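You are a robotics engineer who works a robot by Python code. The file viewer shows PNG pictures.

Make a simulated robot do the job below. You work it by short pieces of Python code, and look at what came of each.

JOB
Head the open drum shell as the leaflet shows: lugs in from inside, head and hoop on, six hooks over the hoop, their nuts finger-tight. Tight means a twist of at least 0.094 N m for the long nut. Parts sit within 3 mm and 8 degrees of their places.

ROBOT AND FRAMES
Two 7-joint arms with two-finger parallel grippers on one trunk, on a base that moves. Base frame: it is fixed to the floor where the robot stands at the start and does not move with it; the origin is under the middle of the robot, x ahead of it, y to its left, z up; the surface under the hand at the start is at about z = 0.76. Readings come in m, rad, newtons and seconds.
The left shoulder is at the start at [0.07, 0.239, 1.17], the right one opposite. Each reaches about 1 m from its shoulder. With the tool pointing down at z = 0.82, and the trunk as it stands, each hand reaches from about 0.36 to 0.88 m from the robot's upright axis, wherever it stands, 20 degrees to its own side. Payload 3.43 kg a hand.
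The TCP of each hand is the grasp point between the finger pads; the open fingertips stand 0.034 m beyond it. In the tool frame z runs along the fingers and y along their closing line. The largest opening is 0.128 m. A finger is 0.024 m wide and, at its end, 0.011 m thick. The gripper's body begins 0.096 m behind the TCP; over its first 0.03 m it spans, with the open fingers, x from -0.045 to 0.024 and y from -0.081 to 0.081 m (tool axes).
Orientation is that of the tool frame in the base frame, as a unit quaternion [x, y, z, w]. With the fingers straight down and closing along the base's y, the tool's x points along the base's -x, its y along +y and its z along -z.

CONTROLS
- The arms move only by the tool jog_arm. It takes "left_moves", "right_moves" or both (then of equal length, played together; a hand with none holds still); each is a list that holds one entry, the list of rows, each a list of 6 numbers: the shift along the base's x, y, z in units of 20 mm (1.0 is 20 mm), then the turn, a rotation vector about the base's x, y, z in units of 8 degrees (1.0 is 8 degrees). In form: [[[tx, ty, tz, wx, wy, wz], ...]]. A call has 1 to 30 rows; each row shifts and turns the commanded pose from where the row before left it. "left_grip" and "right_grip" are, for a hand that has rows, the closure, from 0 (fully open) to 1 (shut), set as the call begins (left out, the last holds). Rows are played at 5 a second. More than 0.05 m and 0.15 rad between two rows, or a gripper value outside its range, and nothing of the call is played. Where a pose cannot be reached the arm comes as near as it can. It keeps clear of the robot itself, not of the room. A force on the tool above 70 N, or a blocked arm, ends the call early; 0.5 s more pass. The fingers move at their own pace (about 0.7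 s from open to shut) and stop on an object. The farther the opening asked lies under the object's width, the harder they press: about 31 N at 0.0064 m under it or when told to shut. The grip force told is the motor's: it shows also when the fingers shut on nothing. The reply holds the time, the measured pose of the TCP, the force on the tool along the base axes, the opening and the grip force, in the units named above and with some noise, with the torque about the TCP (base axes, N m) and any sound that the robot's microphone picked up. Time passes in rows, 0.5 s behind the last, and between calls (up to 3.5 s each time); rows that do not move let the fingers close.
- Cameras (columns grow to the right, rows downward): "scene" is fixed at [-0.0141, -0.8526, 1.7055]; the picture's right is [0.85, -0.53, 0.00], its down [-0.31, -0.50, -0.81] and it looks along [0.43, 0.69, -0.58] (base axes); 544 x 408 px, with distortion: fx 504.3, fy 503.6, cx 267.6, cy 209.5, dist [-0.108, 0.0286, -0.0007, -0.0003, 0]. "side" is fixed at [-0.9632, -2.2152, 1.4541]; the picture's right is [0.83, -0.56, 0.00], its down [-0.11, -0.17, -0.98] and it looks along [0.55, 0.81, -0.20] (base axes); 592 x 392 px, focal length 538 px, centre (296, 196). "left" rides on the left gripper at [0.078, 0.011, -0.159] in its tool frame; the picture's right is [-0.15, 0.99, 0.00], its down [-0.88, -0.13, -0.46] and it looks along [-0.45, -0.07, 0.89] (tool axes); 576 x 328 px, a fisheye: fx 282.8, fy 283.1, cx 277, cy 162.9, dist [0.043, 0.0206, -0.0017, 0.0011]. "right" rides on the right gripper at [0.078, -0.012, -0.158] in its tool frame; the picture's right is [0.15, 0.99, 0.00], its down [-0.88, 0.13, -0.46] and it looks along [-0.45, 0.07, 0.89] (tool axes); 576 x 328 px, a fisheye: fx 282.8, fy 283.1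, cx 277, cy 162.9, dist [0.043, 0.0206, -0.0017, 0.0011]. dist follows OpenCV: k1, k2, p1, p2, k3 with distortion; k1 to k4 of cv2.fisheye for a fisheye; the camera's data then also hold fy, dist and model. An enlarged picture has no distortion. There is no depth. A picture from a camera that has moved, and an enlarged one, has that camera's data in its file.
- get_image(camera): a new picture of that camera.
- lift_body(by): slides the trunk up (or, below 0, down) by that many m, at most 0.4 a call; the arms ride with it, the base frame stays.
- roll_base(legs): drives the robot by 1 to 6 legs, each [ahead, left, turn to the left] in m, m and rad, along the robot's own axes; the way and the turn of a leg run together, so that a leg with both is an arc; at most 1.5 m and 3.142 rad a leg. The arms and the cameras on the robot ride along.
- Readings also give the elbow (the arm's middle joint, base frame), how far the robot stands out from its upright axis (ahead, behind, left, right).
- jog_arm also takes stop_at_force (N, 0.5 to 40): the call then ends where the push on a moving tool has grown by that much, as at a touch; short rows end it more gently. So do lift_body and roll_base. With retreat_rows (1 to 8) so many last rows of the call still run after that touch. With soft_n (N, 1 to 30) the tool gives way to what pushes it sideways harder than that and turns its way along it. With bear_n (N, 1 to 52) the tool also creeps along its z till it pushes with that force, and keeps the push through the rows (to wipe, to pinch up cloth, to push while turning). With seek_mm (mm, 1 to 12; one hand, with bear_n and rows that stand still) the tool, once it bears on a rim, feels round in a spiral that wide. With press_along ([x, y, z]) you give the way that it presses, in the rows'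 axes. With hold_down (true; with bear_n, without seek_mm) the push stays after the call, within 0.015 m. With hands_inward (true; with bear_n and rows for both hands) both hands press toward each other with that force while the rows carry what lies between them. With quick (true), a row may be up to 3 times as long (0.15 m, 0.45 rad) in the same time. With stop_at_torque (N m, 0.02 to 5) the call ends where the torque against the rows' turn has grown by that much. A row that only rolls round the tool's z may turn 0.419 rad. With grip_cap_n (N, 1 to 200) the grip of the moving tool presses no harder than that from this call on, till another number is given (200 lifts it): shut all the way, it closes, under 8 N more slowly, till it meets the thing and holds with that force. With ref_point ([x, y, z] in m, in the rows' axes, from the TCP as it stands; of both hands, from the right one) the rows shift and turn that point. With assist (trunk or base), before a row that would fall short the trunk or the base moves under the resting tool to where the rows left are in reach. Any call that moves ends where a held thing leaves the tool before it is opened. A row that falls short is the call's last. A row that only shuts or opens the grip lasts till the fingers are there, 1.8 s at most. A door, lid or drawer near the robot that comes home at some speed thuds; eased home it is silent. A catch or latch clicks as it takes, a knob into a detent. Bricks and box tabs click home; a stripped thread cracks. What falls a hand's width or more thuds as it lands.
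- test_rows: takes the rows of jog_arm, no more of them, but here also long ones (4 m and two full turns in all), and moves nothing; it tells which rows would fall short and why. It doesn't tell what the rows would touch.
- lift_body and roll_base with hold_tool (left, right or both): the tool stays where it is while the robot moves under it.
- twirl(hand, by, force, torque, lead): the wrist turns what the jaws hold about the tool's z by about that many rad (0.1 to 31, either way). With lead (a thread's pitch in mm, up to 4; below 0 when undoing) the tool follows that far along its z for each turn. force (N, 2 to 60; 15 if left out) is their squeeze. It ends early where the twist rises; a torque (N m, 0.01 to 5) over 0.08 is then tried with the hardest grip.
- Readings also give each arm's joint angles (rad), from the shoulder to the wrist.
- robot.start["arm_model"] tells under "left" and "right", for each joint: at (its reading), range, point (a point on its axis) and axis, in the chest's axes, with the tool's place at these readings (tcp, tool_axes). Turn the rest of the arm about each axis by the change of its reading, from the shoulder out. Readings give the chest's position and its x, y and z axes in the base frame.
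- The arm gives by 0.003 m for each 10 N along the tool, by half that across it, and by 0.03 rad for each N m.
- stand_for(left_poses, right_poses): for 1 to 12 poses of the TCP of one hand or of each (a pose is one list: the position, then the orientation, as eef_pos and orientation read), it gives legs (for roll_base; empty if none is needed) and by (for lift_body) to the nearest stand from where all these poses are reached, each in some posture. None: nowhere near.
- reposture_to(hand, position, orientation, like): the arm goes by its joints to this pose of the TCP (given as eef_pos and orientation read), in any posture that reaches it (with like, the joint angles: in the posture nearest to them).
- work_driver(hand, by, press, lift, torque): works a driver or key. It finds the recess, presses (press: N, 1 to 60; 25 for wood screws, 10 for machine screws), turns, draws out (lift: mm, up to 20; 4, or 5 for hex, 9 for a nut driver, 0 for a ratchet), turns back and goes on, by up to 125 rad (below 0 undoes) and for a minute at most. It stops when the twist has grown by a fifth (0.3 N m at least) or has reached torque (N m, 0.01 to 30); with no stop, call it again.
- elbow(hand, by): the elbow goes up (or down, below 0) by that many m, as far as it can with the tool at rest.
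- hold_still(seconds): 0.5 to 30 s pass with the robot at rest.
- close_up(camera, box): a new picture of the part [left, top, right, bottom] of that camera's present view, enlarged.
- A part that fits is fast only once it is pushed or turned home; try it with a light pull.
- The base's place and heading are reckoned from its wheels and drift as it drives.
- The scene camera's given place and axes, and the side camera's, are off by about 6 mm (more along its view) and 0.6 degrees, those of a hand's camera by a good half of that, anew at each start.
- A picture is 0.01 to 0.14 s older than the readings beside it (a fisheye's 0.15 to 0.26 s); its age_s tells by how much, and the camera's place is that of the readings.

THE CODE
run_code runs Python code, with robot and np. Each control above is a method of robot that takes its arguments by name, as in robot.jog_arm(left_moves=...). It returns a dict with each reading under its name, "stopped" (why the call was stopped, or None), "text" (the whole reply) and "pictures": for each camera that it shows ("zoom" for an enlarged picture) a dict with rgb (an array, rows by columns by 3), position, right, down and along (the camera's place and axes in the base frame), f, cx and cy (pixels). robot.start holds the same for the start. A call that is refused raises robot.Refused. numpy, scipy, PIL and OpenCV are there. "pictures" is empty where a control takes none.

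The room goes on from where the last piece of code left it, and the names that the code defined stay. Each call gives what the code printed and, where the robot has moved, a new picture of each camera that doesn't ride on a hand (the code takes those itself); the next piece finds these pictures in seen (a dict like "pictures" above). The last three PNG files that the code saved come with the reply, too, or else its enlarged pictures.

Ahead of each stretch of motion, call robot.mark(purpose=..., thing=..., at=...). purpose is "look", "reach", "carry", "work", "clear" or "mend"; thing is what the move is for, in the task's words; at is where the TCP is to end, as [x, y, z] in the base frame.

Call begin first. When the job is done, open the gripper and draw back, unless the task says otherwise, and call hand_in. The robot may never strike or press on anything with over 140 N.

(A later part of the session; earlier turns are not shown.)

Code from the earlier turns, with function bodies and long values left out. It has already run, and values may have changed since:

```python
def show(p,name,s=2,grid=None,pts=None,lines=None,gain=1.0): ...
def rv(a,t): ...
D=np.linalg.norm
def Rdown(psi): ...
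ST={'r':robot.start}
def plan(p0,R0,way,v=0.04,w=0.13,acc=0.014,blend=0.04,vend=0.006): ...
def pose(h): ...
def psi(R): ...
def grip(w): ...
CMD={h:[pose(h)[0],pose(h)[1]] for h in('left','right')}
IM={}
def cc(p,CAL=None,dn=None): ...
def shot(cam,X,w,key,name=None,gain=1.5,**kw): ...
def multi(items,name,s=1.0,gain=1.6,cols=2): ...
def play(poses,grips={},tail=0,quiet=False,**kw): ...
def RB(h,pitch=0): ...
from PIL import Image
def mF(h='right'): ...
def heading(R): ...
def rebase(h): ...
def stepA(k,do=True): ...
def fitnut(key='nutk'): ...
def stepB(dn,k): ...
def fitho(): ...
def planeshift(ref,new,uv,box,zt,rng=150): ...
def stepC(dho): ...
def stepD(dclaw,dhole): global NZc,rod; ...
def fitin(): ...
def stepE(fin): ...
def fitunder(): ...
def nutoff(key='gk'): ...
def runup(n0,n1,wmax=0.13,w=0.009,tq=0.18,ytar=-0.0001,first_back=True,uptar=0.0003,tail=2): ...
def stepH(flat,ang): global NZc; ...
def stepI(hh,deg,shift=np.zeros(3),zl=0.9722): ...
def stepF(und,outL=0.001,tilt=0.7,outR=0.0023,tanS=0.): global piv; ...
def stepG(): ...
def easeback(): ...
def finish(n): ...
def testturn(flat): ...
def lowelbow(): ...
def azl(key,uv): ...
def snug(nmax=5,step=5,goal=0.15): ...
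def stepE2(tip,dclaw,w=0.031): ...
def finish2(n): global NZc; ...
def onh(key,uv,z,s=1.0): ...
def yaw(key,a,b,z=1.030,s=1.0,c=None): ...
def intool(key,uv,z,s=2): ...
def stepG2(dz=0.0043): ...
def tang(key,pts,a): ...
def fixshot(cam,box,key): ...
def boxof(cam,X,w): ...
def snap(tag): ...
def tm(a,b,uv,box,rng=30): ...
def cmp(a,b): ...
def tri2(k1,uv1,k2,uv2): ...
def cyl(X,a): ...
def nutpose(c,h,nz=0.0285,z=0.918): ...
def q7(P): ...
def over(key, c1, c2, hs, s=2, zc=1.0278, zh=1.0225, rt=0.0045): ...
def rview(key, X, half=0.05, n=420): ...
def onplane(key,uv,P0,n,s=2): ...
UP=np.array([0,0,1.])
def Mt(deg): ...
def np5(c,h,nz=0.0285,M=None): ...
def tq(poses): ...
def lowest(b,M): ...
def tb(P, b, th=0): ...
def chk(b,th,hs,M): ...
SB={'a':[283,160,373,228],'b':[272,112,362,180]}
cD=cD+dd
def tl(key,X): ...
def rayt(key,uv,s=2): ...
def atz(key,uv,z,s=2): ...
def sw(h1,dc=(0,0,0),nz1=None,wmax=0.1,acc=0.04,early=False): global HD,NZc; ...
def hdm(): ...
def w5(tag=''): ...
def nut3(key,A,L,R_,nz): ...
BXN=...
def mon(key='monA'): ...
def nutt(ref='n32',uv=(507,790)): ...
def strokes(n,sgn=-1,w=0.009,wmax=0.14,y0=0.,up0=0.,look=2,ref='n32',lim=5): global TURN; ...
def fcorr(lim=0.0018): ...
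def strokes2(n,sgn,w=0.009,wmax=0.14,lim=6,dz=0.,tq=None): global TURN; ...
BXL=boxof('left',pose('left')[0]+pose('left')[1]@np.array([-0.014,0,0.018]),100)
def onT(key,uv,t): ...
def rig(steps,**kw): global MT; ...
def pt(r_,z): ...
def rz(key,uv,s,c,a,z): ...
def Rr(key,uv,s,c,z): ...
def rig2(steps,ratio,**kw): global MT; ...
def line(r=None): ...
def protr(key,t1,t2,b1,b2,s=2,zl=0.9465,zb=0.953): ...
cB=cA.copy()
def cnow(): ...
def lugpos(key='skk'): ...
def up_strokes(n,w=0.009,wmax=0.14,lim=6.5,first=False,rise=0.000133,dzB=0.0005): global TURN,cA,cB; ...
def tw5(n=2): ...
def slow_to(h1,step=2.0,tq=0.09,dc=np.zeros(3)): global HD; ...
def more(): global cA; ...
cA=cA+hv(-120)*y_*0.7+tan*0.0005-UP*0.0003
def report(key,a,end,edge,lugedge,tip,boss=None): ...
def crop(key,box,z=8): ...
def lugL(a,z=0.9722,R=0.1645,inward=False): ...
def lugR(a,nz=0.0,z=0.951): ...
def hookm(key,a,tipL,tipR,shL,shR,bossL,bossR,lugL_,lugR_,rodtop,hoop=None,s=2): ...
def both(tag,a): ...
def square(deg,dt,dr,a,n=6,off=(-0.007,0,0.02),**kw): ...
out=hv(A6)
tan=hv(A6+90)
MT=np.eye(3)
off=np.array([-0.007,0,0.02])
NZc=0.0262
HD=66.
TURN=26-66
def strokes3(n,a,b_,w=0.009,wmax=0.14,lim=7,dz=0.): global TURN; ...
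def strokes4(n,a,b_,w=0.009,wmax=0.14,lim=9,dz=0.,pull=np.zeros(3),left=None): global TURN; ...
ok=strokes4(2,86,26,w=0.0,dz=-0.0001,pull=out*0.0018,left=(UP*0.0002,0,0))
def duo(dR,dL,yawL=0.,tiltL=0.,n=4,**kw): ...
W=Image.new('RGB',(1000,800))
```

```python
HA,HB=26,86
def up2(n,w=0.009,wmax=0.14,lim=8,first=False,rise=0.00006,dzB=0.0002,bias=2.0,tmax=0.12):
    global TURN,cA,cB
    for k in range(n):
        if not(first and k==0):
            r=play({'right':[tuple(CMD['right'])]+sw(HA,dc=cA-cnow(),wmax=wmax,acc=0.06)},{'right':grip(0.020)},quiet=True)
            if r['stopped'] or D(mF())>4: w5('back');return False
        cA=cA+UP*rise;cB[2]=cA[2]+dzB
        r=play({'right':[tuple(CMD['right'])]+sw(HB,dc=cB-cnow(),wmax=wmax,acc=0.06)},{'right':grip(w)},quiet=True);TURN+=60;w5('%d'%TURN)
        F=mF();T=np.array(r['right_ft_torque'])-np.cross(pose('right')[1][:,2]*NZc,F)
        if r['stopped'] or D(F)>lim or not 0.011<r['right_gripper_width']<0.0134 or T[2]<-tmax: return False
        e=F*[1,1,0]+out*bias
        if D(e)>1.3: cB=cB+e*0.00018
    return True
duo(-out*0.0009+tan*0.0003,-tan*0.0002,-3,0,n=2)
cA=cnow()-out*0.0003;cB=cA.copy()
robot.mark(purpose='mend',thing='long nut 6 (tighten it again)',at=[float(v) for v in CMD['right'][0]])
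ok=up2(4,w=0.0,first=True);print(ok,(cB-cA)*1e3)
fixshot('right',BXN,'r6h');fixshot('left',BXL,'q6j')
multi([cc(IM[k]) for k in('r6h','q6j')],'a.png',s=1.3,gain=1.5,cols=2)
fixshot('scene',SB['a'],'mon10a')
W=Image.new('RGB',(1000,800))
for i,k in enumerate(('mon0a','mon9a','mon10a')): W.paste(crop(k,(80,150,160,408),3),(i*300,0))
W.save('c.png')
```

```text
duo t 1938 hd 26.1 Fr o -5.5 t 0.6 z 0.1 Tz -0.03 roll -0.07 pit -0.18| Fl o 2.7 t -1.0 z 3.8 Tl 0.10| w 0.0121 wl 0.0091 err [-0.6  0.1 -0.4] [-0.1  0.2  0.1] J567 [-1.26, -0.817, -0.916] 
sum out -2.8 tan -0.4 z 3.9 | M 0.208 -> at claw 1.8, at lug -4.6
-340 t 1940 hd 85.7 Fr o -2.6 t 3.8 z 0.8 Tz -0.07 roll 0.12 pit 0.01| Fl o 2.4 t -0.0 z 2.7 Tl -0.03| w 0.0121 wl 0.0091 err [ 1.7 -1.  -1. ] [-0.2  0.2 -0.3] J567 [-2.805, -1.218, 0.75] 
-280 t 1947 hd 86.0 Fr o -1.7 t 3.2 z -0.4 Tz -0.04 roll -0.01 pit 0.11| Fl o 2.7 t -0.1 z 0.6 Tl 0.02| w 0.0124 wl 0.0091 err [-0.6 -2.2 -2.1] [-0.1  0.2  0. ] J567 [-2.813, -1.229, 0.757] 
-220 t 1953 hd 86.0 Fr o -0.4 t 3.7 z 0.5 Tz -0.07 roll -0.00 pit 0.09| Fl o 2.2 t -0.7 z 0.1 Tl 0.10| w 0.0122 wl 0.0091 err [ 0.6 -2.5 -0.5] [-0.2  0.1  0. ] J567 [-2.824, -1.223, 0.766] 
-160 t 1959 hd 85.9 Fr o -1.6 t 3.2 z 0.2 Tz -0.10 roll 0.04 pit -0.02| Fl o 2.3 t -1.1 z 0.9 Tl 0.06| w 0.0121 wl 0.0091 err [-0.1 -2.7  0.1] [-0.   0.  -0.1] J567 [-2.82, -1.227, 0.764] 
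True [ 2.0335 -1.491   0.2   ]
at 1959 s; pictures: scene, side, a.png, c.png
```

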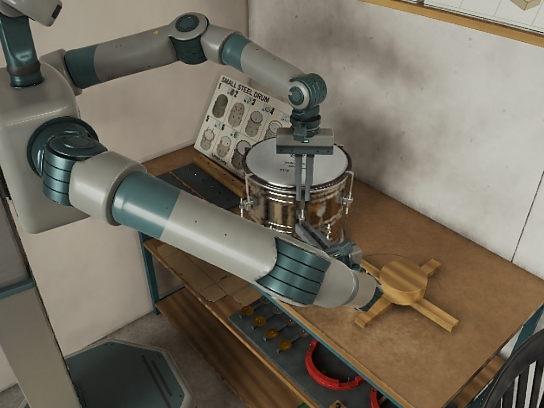

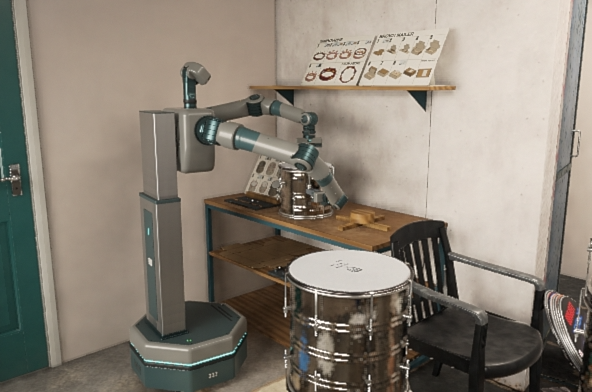

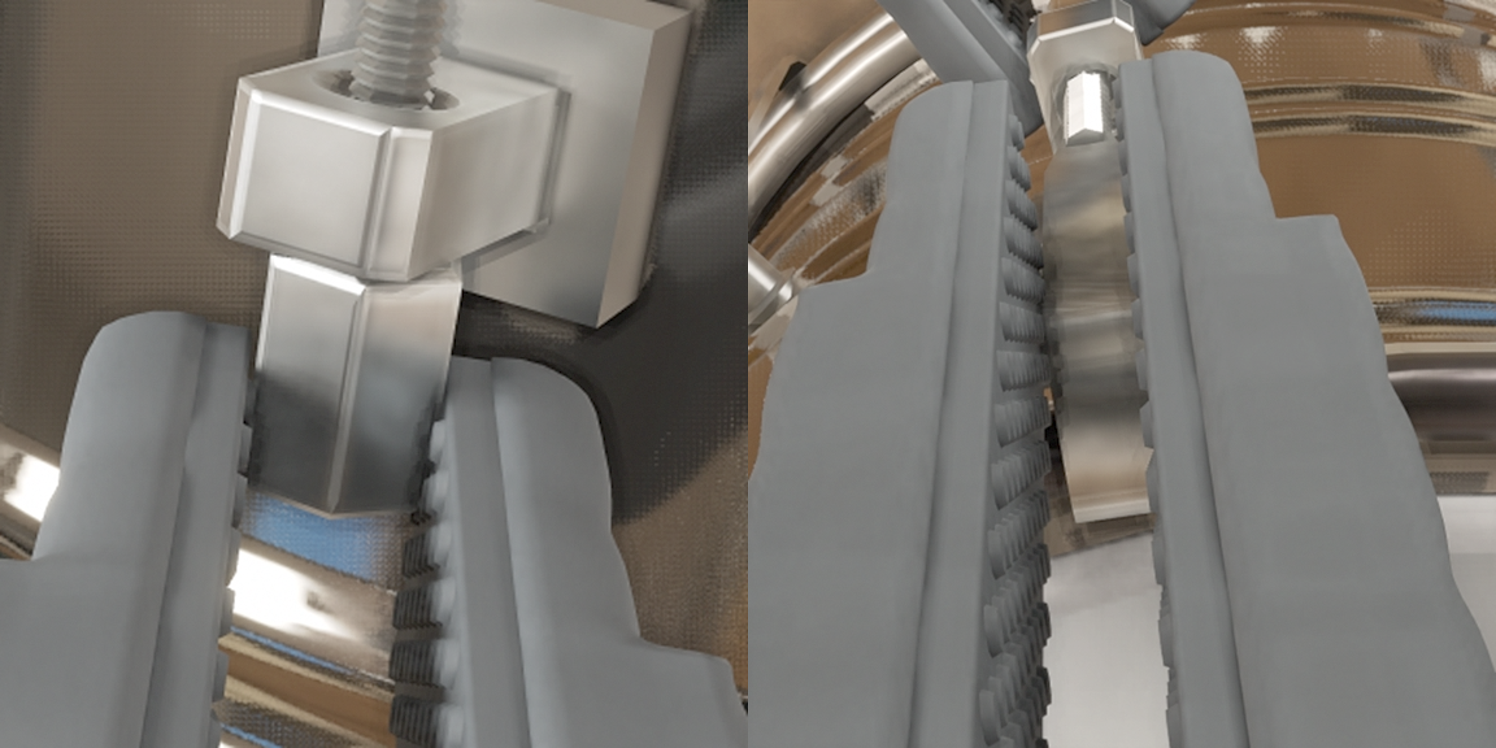

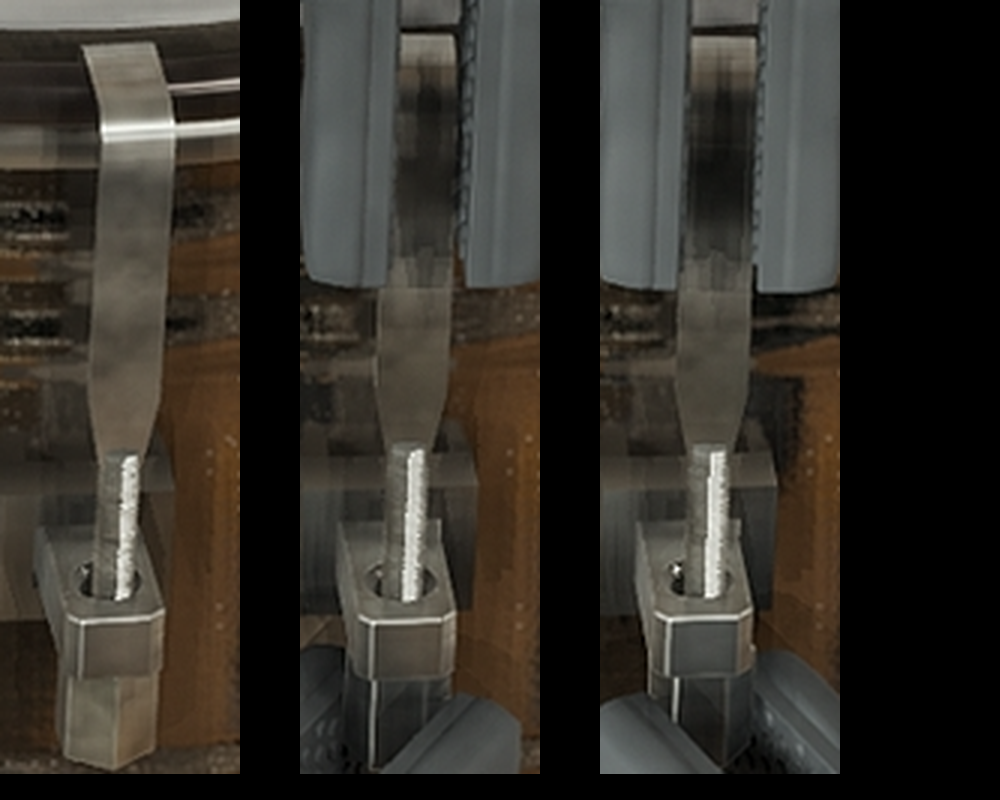

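```python
fixshot('right',BXN,'q1');fixshot('left',BXL,'q2');fixshot('scene',SB['a'],'q3')
show(cc(IM['q1']),'a.png',s=2,gain=1.5);show(cc(IM['q2']),'b.png',s=2,gain=1.5);show(cc(IM['q3']),'c.png',s=2,gain=1.3)
w5('now');print(HD,HA,HB,NZc,(cA-cnow())*1e3,(cB-cnow())*1e3,TURN)
```

```text
now t 1959 hd 85.9 Fr o -1.6 t 3.2 z 0.2 Tz -0.10 roll 0.04 pit -0.02| Fl o 2.3 t -1.1 z 0.9 Tl 0.06| w 0.0121 wl 0.0091 err [-0.1 -2.7  0.1] [-0.   0.  -0.1] J567 [-2.82, -1.227, 0.764] 
86 26 86 0.0262 [-1.5611  1.1408 -0.2   ] [ 0.4724 -0.3503  0.    ] -160
at 1959 s; pictures: a.png, b.png, c.png
```

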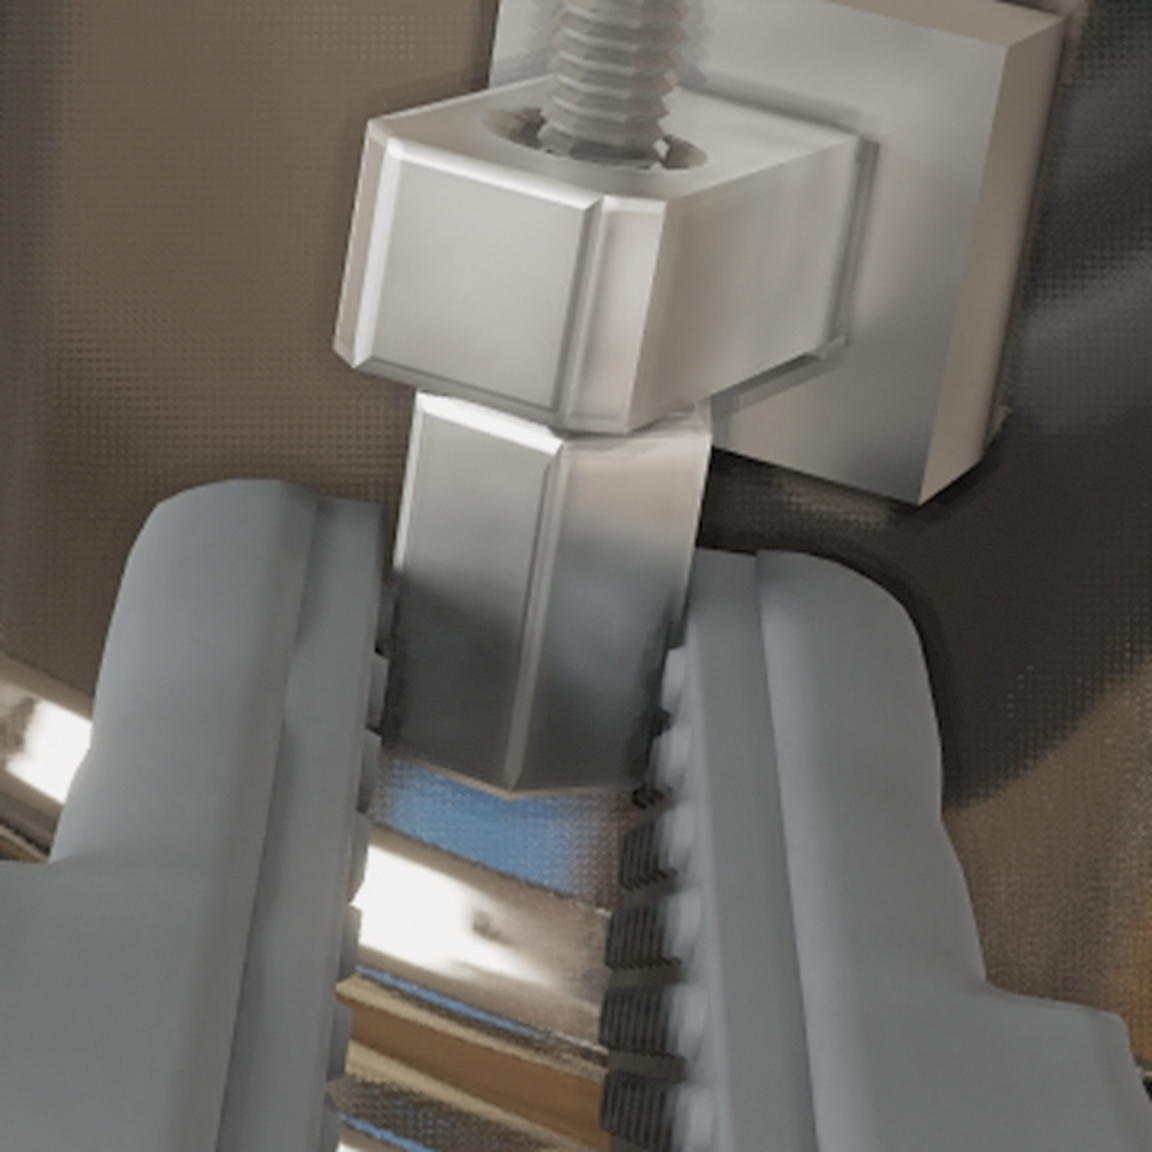

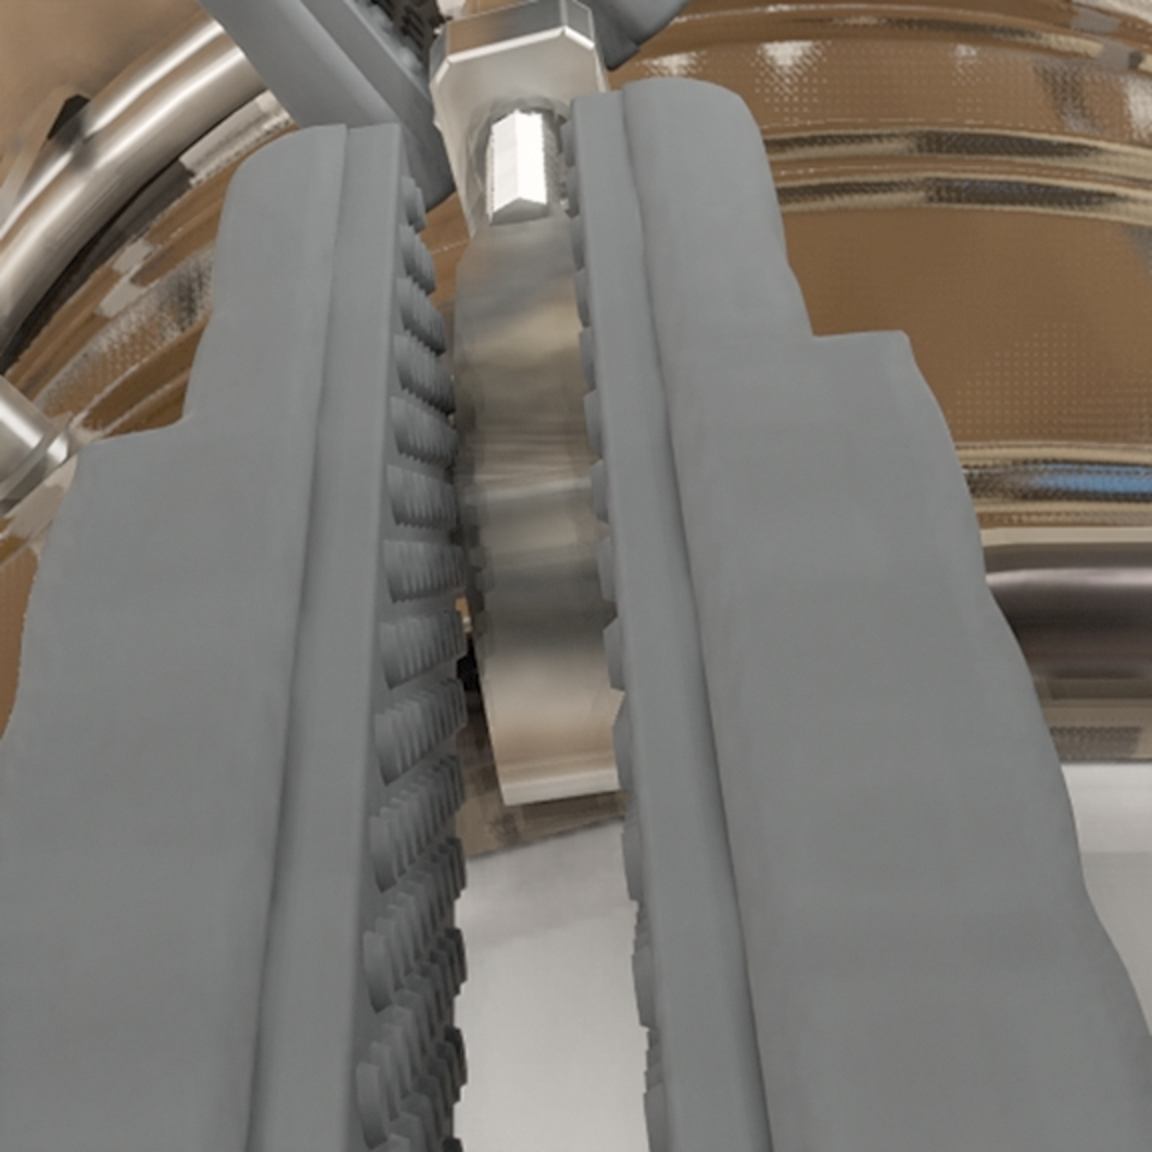

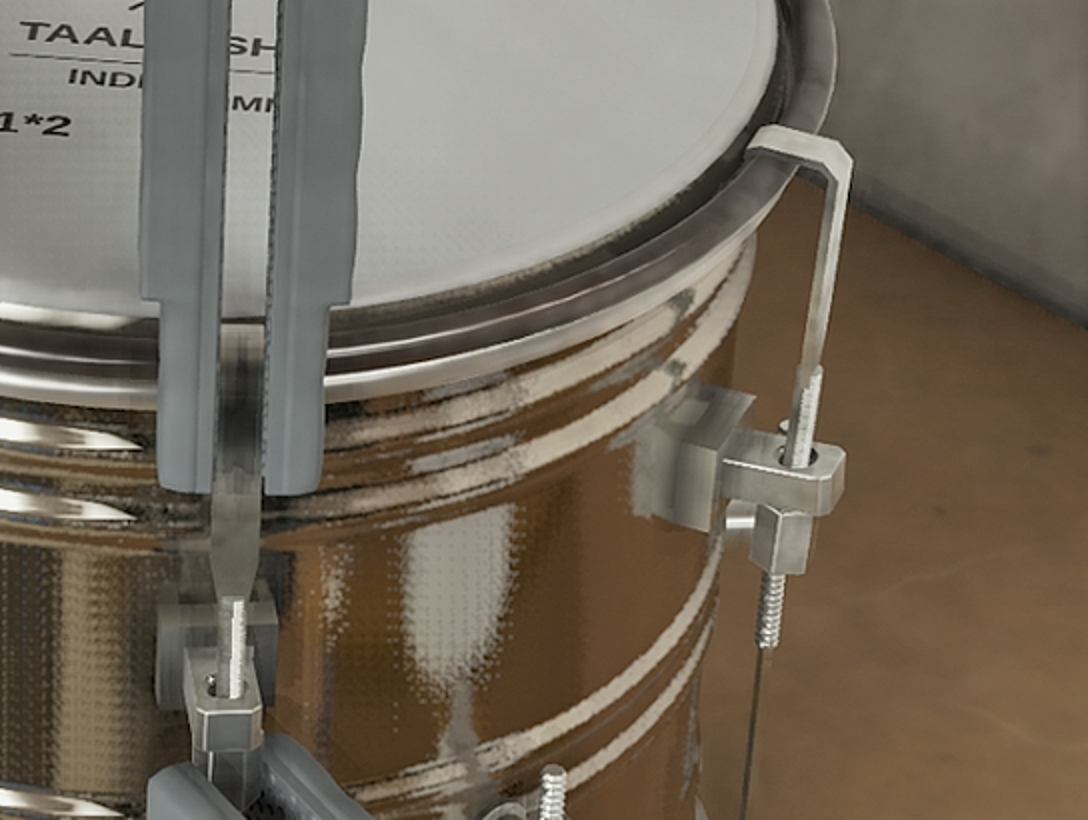

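```python
def more2(up=0.0,tq_=0.09,step=2.5):
    global cA,cB,TURN
    cA=cA+UP*up;cB=cB+UP*up
    h0=HD-60
    dcA=cA+(cB-cA)*max(0,(h0-HA))/(HB-HA)-cnow()
    r=play({'right':[tuple(CMD['right'])]+sw(h0,dc=dcA,wmax=0.14,acc=0.06)},{'right':grip(0.020)},quiet=True);w5('back')
    if r['stopped'] or D(mF())>4: return None
    r=play({'right':[tuple(CMD['right'])]+sw(h0+5,wmax=0.04)},{'right':1.0},quiet=True);w5('go');TURN+=5
    if r['right_gripper_width']>0.0132 or r['right_ft_torque'][2]<-0.2: return tw5(1)
    h1=HD;r=slow_to(HB,step,tq=tq_,dc=cB-cnow());TURN+=HD-h1;return tw5(1)
robot.mark(purpose='mend',thing='nut of hook 6',at=list(map(float,CMD['right'][0])))
t_=more2(up=0.0008);print(TURN)
```

```text
back t 1962 hd 26.5 Fr o -0.1 t -0.2 z 0.2 Tz 0.00 roll 0.01 pit -0.02| Fl o 1.9 t -0.9 z 0.3 Tl 0.04| w 0.0201 wl 0.0091 err [-1.1  0.5  0. ] [-0.   0.1  0.5] J567 [-1.276, -0.805, -0.906] 
go t 1964 hd 30.9 Fr o 1.2 t 0.8 z 0.0 Tz -0.07 roll -0.03 pit 0.03| Fl o 1.1 t -1.2 z -0.2 Tl 0.05| w 0.0123 wl 0.0091 err [-1.6 -1.7 -0.7] [ 0.1  0.1 -0.1] J567 [-1.401, -0.721, -0.766] 
stop: stopped in row 22 (right hand): the torque grew by the amount asked; the commanded pose is now the measured one HD 85.6
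hd 85.7 twist 0.058 F o -1.3 t 2.6 z 0.1 | left Tz 0.035 F o 2.4 t -0.8 z 0.9 w 0.0123
-100.35649593576935
at 1969 s; pictures: scene, side
```

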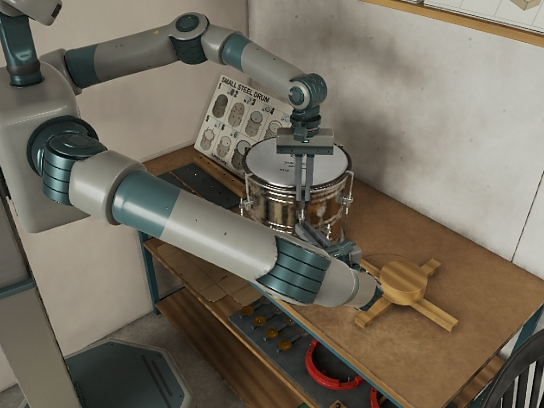

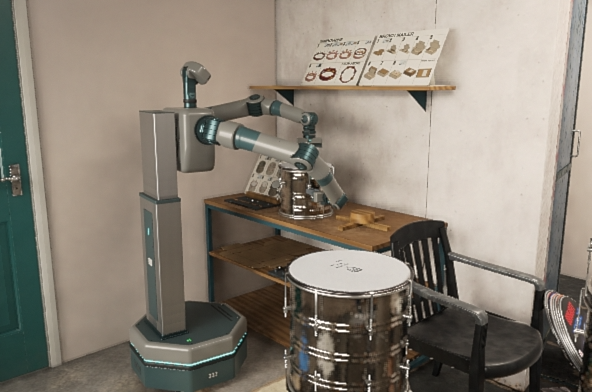

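```python
cB=cB+tan*0.0004-out*0.0001
t_=more2(up=0.00013);print(TURN)
```

```text
back t 1972 hd 25.7 Fr o 0.7 t -0.4 z 0.0 Tz 0.00 roll 0.04 pit -0.03| Fl o 3.1 t 0.7 z 1.6 Tl 0.00| w 0.0203 wl 0.0091 err [-1.3 -1.4 -0.8] [0.1 0.1 0.1] J567 [-1.265, -0.805, -0.929] 
go t 1974 hd 30.5 Fr o -0.7 t 2.0 z 1.7 Tz -0.07 roll -0.01 pit 0.06| Fl o 3.4 t 0.2 z 1.1 Tl 0.04| w 0.0122 wl 0.0091 err [-0.8 -0.9  0.2] [-0.   0.1 -0.2] J567 [-1.382, -0.723, -0.787] 
stop: stopped in row 21 (right hand): the torque grew by the amount asked; the commanded pose is now the measured one HD 80.8
hd 80.9 twist 0.056 F o -0.3 t 2.7 z 1.3 | left Tz 0.030 F o 1.0 t 0.0 z 0.8 w 0.0122
-45.174997748840056
at 1979 s; pictures: scene, side
```

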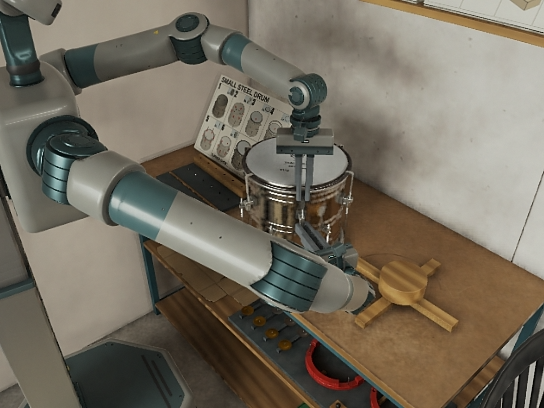

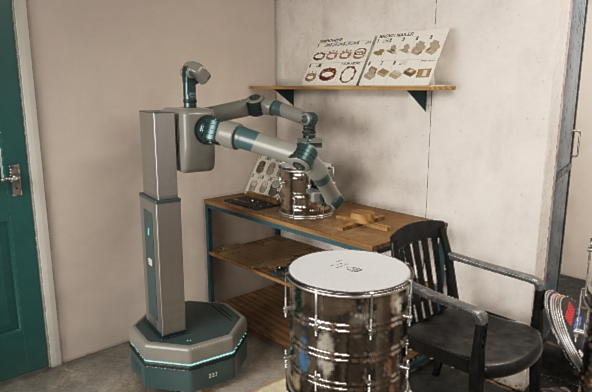

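```python
cB=cB+tan*0.0004
h1=HD;r=play({'right':sw(86,dc=cB-cnow(),wmax=0.04)},quiet=True);TURN+=HD-h1;w5('end')
if abs(r['right_ft_torque'][2])<0.2:
    t_=more2(up=0.00013,tq_=0.11);print(TURN)
```

```text
end t 1980 hd 85.9 Fr o 2.2 t 1.4 z 0.2 Tz -0.05 roll -0.06 pit 0.07| Fl o -1.1 t 0.4 z 0.5 Tl 0.02| w 0.0122 wl 0.0091 err [-0.3 -1.9 -0.5] [-0.1  0.1 -0.1] J567 [-2.801, -1.239, 0.75] 
back t 1984 hd 26.1 Fr o -0.5 t 0.1 z -0.3 Tz 0.03 roll 0.01 pit -0.03| Fl o 0.4 t 1.4 z 0.4 Tl -0.01| w 0.0201 wl 0.0091 err [-0.5  0.7 -0.4] [-0.2 -0.1  0.1] J567 [-1.274, -0.822, -0.909] 
go t 1985 hd 30.7 Fr o 2.0 t 0.9 z 0.9 Tz -0.09 roll -0.06 pit 0.00| Fl o -1.3 t -0.1 z 0.1 Tl 0.08| w 0.0121 wl 0.0091 err [ 0.9 -0.1  0.3] [-0.1 -0.  -0.3] J567 [-1.398, -0.735, -0.77] 
stop: None HD 86.0
hd 85.7 twist 0.128 F o -0.7 t 1.0 z -0.2 | left Tz 0.110 F o 0.5 t 0.1 z 0.7 w 0.0141
20.0
at 1991 s; pictures: scene, side
```

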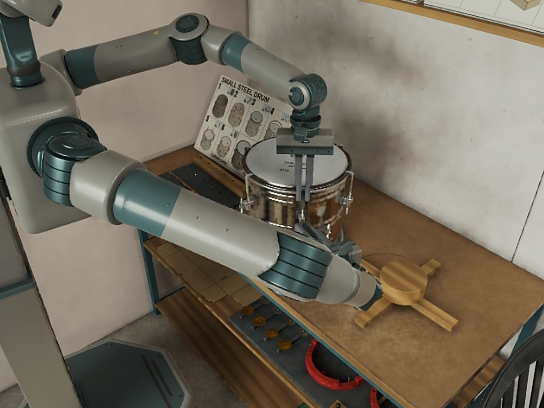

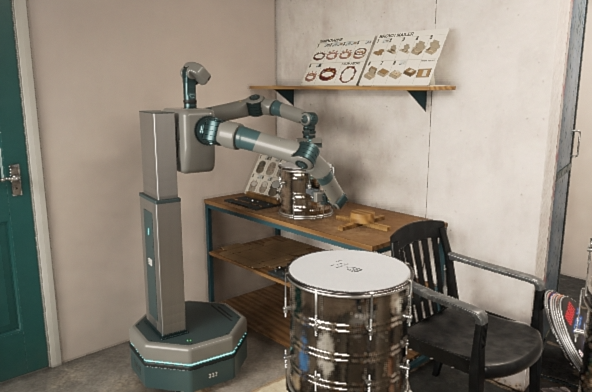

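```python
fixshot('right',BXN,'q1');fixshot('left',BXL,'q2');fixshot('scene',SB['a'],'q4')
show(cc(IM['q1']),'a.png',s=2,gain=1.5);show(cc(IM['q2']),'b.png',s=2,gain=1.5);show(cc(IM['q4']),'c.png',s=2,gain=1.3)
print(ST['r']['text'])
```

```text
clock: 1990.6
left_eef_pos: [0.5966, -0.0241, 1.0442]
left_orientation: [-0.461, 0.887, -0.017, -0.026]
left_ft_force: [0.3, -1.1, 0.1]
left_mean force: [-0.13, -0.5, 0.68]
left_ft_torque: [0.04, -0.02, 0.09]
left_gripper_width: 0.0091
left_gripper_force: 31.1
left_joint angles: [1.848, -0.333, -1.908, 1.038, 2.066, -1.307, 2.225]
left_elbow: [0.4727, 0.2972, 1.3409]
right_eef_pos: [0.599, -0.0479, 0.9196]
right_orientation: [0.519, 0.482, 0.518, -0.48]
right_ft_force: [0.9, 1.2, -0.3]
right_mean force: [1.24, 0.13, -0.22]
right_ft_torque: [-0.07, 0.02, -0.14]
right_gripper_width: 0.0141
right_gripper_force: 30.9
right_joint angles: [1.304, 0.972, -2.107, 1.34, -2.782, -1.227, 0.735]
right_elbow: [0.3437, -0.3478, 1.1609]
trunk travel left (down, up): [-0.726, 0.214]
robot x, y, heading: [0.0206, 0.2276, 0.007]
stands out: [0.647, 0.299, 0.312, 0.66]
chest position: [0.026, 0.2262, 1.2425]
chest axes: [[1.0, 0.0007, -0.0045], [-0.0007, 1.0, 0.0029], [0.0045, -0.0029, 1.0]]
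stops so far: 1
at 1991 s; pictures: a.png, b.png, c.png
```

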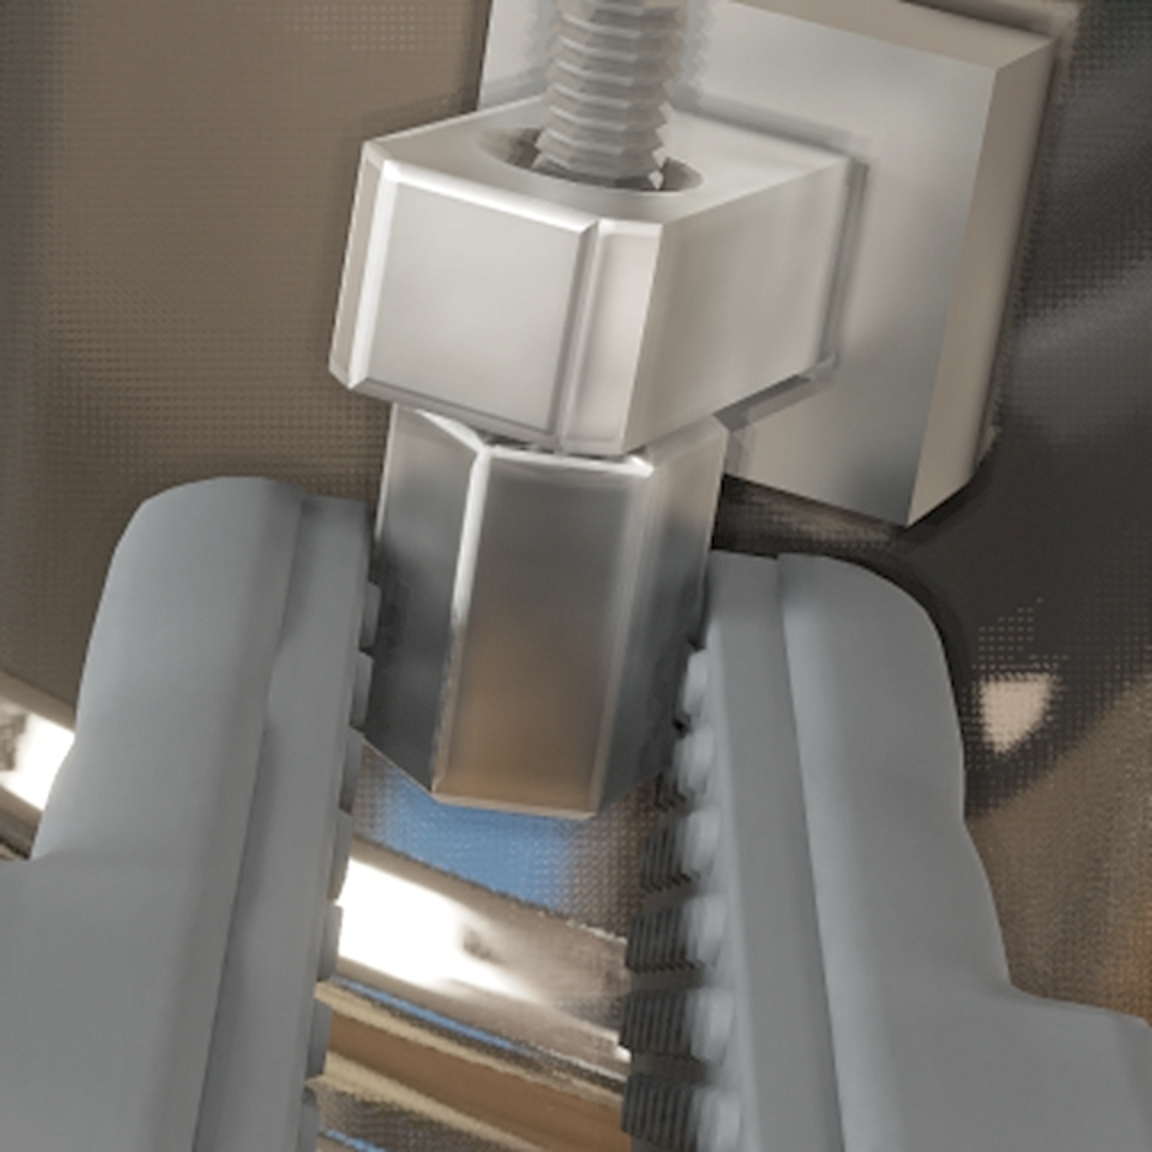

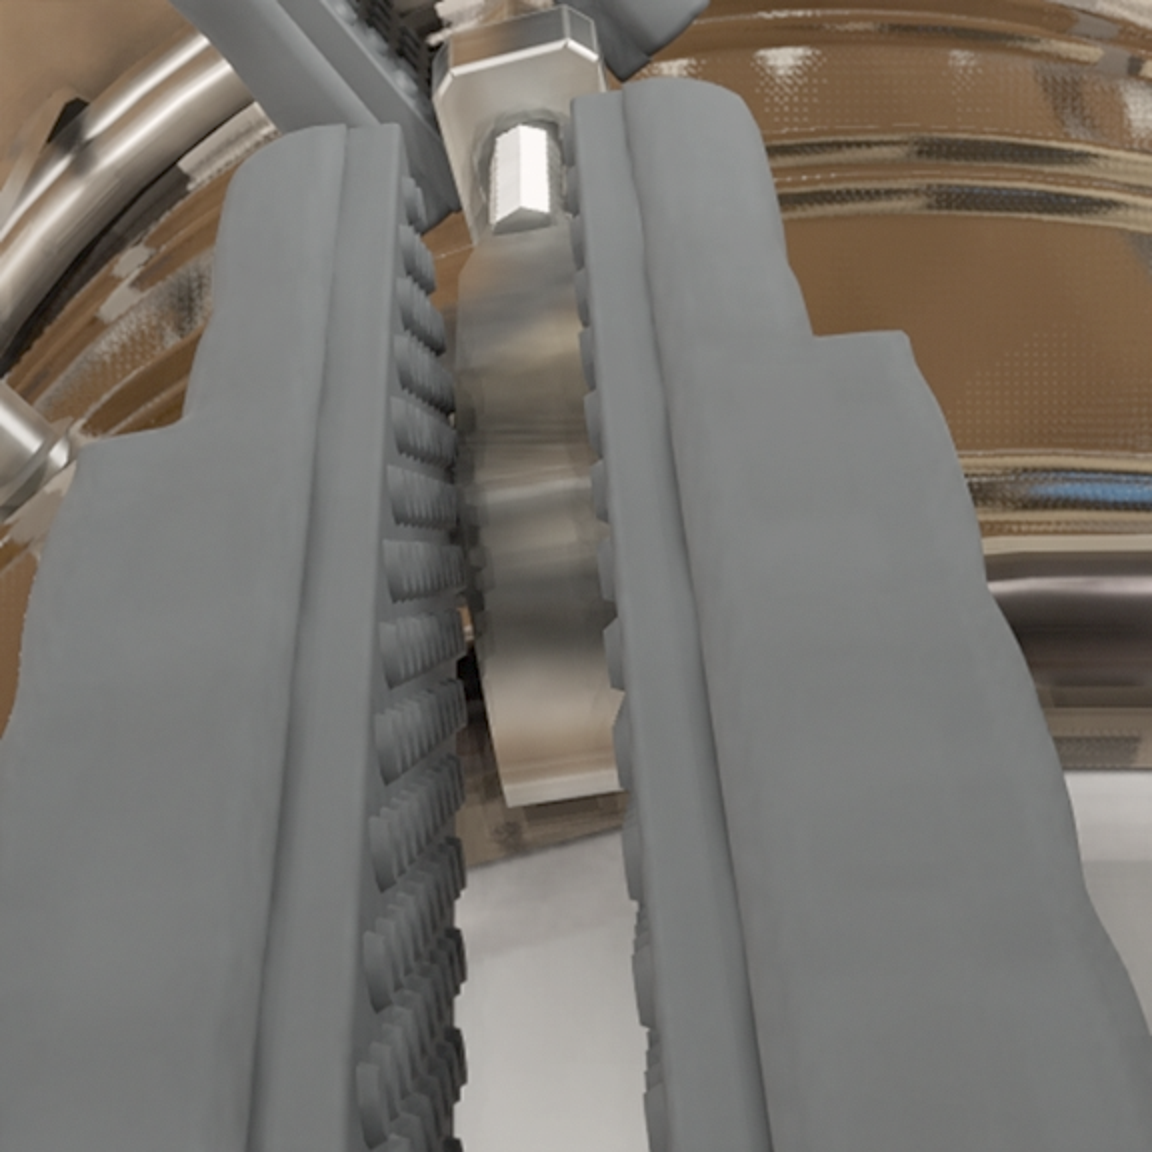

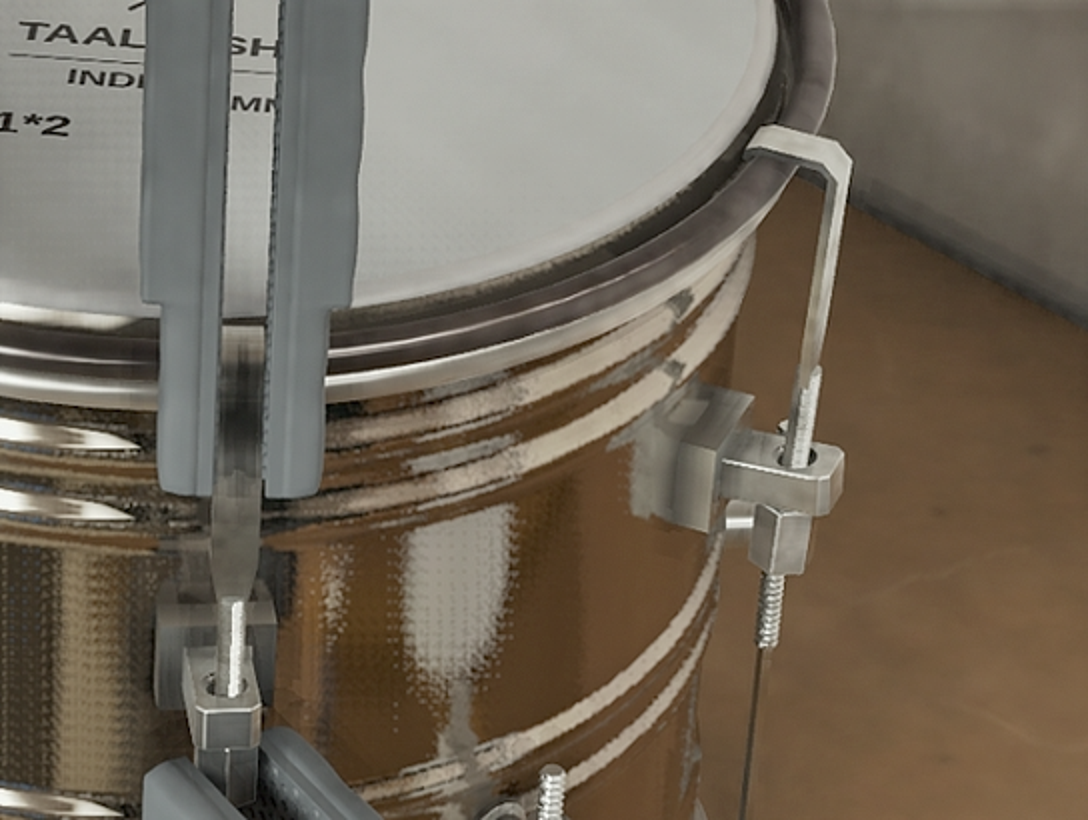

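```python
cM=cA+(cB-cA)*0.58
r=play({'right':[tuple(CMD['right'])]+sw(60.5,dc=cM-cnow(),nz1=0.0238,wmax=0.12,acc=0.06)},{'right':grip(0.020)},quiet=True);w5('back')
r=play({'right':[tuple(CMD['right'])]*2+sw(65,wmax=0.03)},{'right':1.0},quiet=True);w5('go');tw5(1)
fixshot('right',BXN,'q1');show(cc(IM['q1']),'a.png',s=1.5,gain=1.5)
```

```text
back t 1993 hd 60.3 Fr o 0.2 t 0.5 z -0.7 Tz 0.02 roll -0.00 pit -0.02| Fl o 0.9 t 0.6 z 0.2 Tl -0.02| w 0.0196 wl 0.0091 err [-1.1 -0.7 -0. ] [-0.  -0.3 -0.2] J567 [-2.405, -0.761, 0.34] 
go t 1995 hd 64.4 Fr o 1.1 t -0.1 z 0.7 Tz -0.27 roll 0.04 pit 0.06| Fl o 1.5 t 1.3 z -0.1 Tl 0.14| w 0.0127 wl 0.0091 err [ 1.4  0.3 -0.2] [-0.2 -0.2 -0.6] J567 [-2.501, -0.82, 0.44] 
hd 64.6 twist 0.252 F o 1.5 t 0.2 z 1.6 | left Tz 0.125 F o 0.6 t 1.3 z 0.3 w 0.0127
at 1995 s; pictures: scene, side, a.png
```

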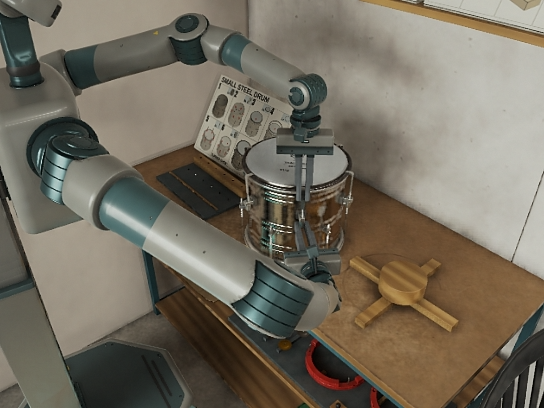

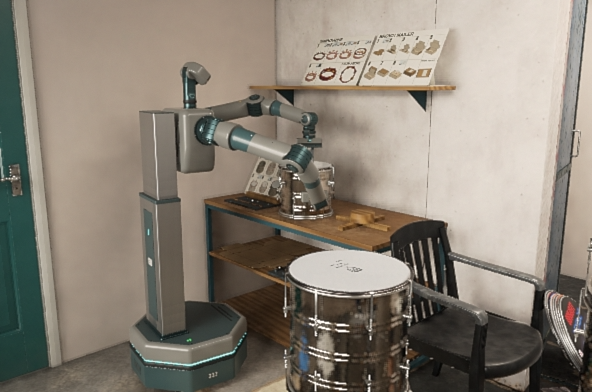

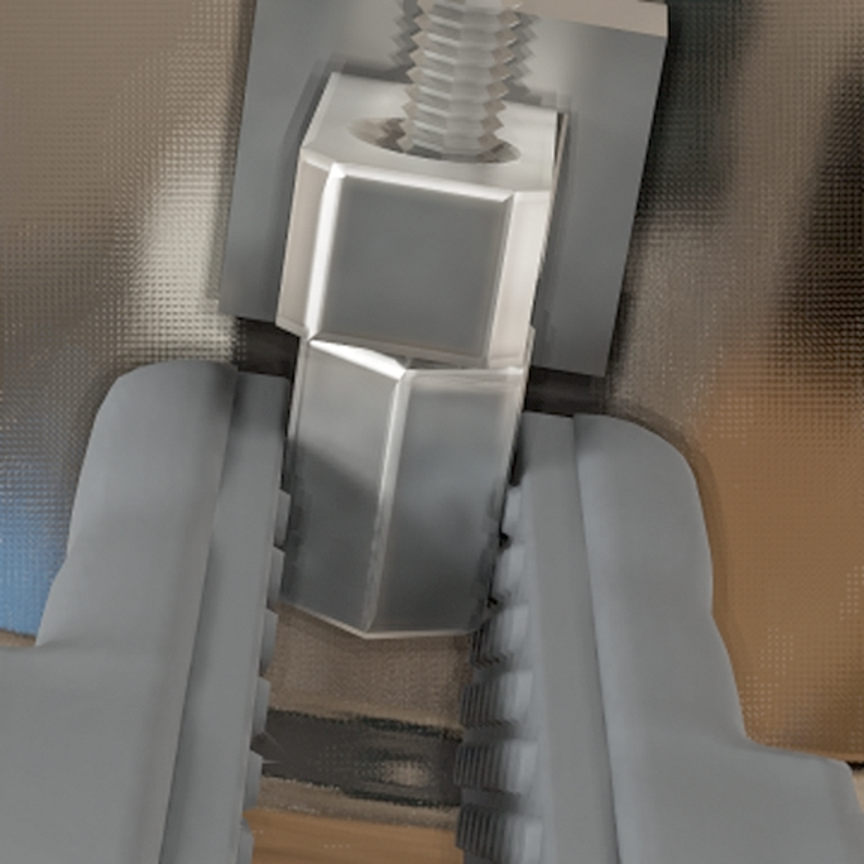

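```python
r=play({'right':sw(67.5,wmax=0.03)},quiet=True);w5('nudge')
print('left Tz',r['left_ft_torque'],'right',r['right_ft_torque'])
# plan only: poses for the drum turn
print(CMD['left'][0],psi(CMD['left'][1]),CMD['right'][0],heading(CMD['right'][1]))
print(lugR(182),lugL(61.5)[0])
```

```text
nudge t 1996 hd 67.0 Fr o 0.6 t -0.9 z 1.9 Tz -0.26 roll -0.00 pit 0.04| Fl o 1.1 t 1.7 z 0.7 Tl 0.10| w 0.0129 wl 0.0091 err [ 0.3 -0.  -1.1] [ 0.1 -0.2 -0.5] J567 [-2.546, -0.867, 0.49] 
left Tz [0.09, 0.0, 0.1] right [0.04, -0.02, -0.24]
[ 0.5985 -0.0245  1.0454] 52.986176013456515 [ 0.5911 -0.0431  0.9195] 67.5
(array([0.4949, 0.115 , 0.951 ]), array([[-0.    ,  0.0349,  0.9994],
       [ 0.    , -0.9994,  0.0349],
       [ 1.    ,  0.    ,  0.    ]])) [0.7578 0.266  0.9722]
at 1996 s; pictures: scene, side
```

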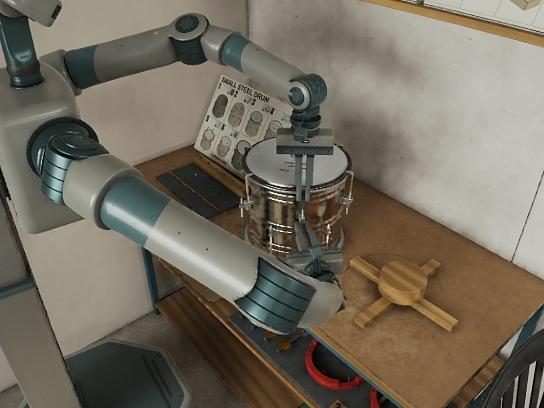

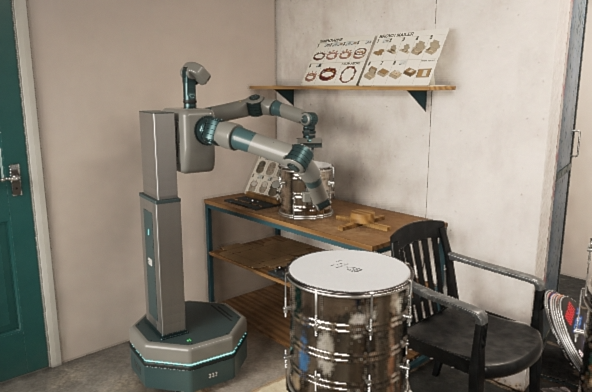

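```python
p,R=CMD['right'];pl_,Rl_=CMD['left']
pr1=p-R[:,2]*0.055
robot.mark(purpose='clear',thing='nut and hook 6',at=list(map(float,pr1)))
r=play({'right':[(p,R)]*2+plan(p,R,[(pr1,RB(58))],v=0.025)},{'right':grip(0.024)},quiet=True);w5('r out')
pl1=pl_+UP*0.045+out*0.004
r=play({'left':[(pl_,Rl_)]*2+plan(pl_,Rl_,[(pl1,Rdown(57))],v=0.025)},{'left':grip(0.024)},quiet=True);w5('l up')
fixshot('scene',SB['a'],'q4');show(cc(IM['q4']),'c.png',s=2,gain=1.3)
shot('left',np.r_[(cD+out*0.155)[:2],1.0],110,'q2','b.png')
shot('right',np.r_[(cD+out*0.155)[:2],0.97],150,'q1','a.png')
```

```text
r out t 1998 hd 58.2 Fr o -0.1 t -0.7 z 0.2 Tz 0.02 roll 0.03 pit 0.02| Fl o 1.1 t 1.5 z 0.5 Tl -0.01| w 0.0238 wl 0.0091 err [-0.3 -0.6  1.1] [-0.  -0.3  0.2] J567 [-2.438, -0.834, 0.367] 
l up t 2000 hd 58.2 Fr o 0.4 t -0.8 z -0.3 Tz -0.02 roll -0.01 pit 0.02| Fl o 0.7 t -0.9 z 0.0 Tl 0.00| w 0.0238 wl 0.0243 err [-0.2 -0.9  0.7] [-0.  -0.3  0.2] J567 [-2.44, -0.836, 0.368]
at 2000 s; pictures: scene, side, c.png, b.png, a.png
```

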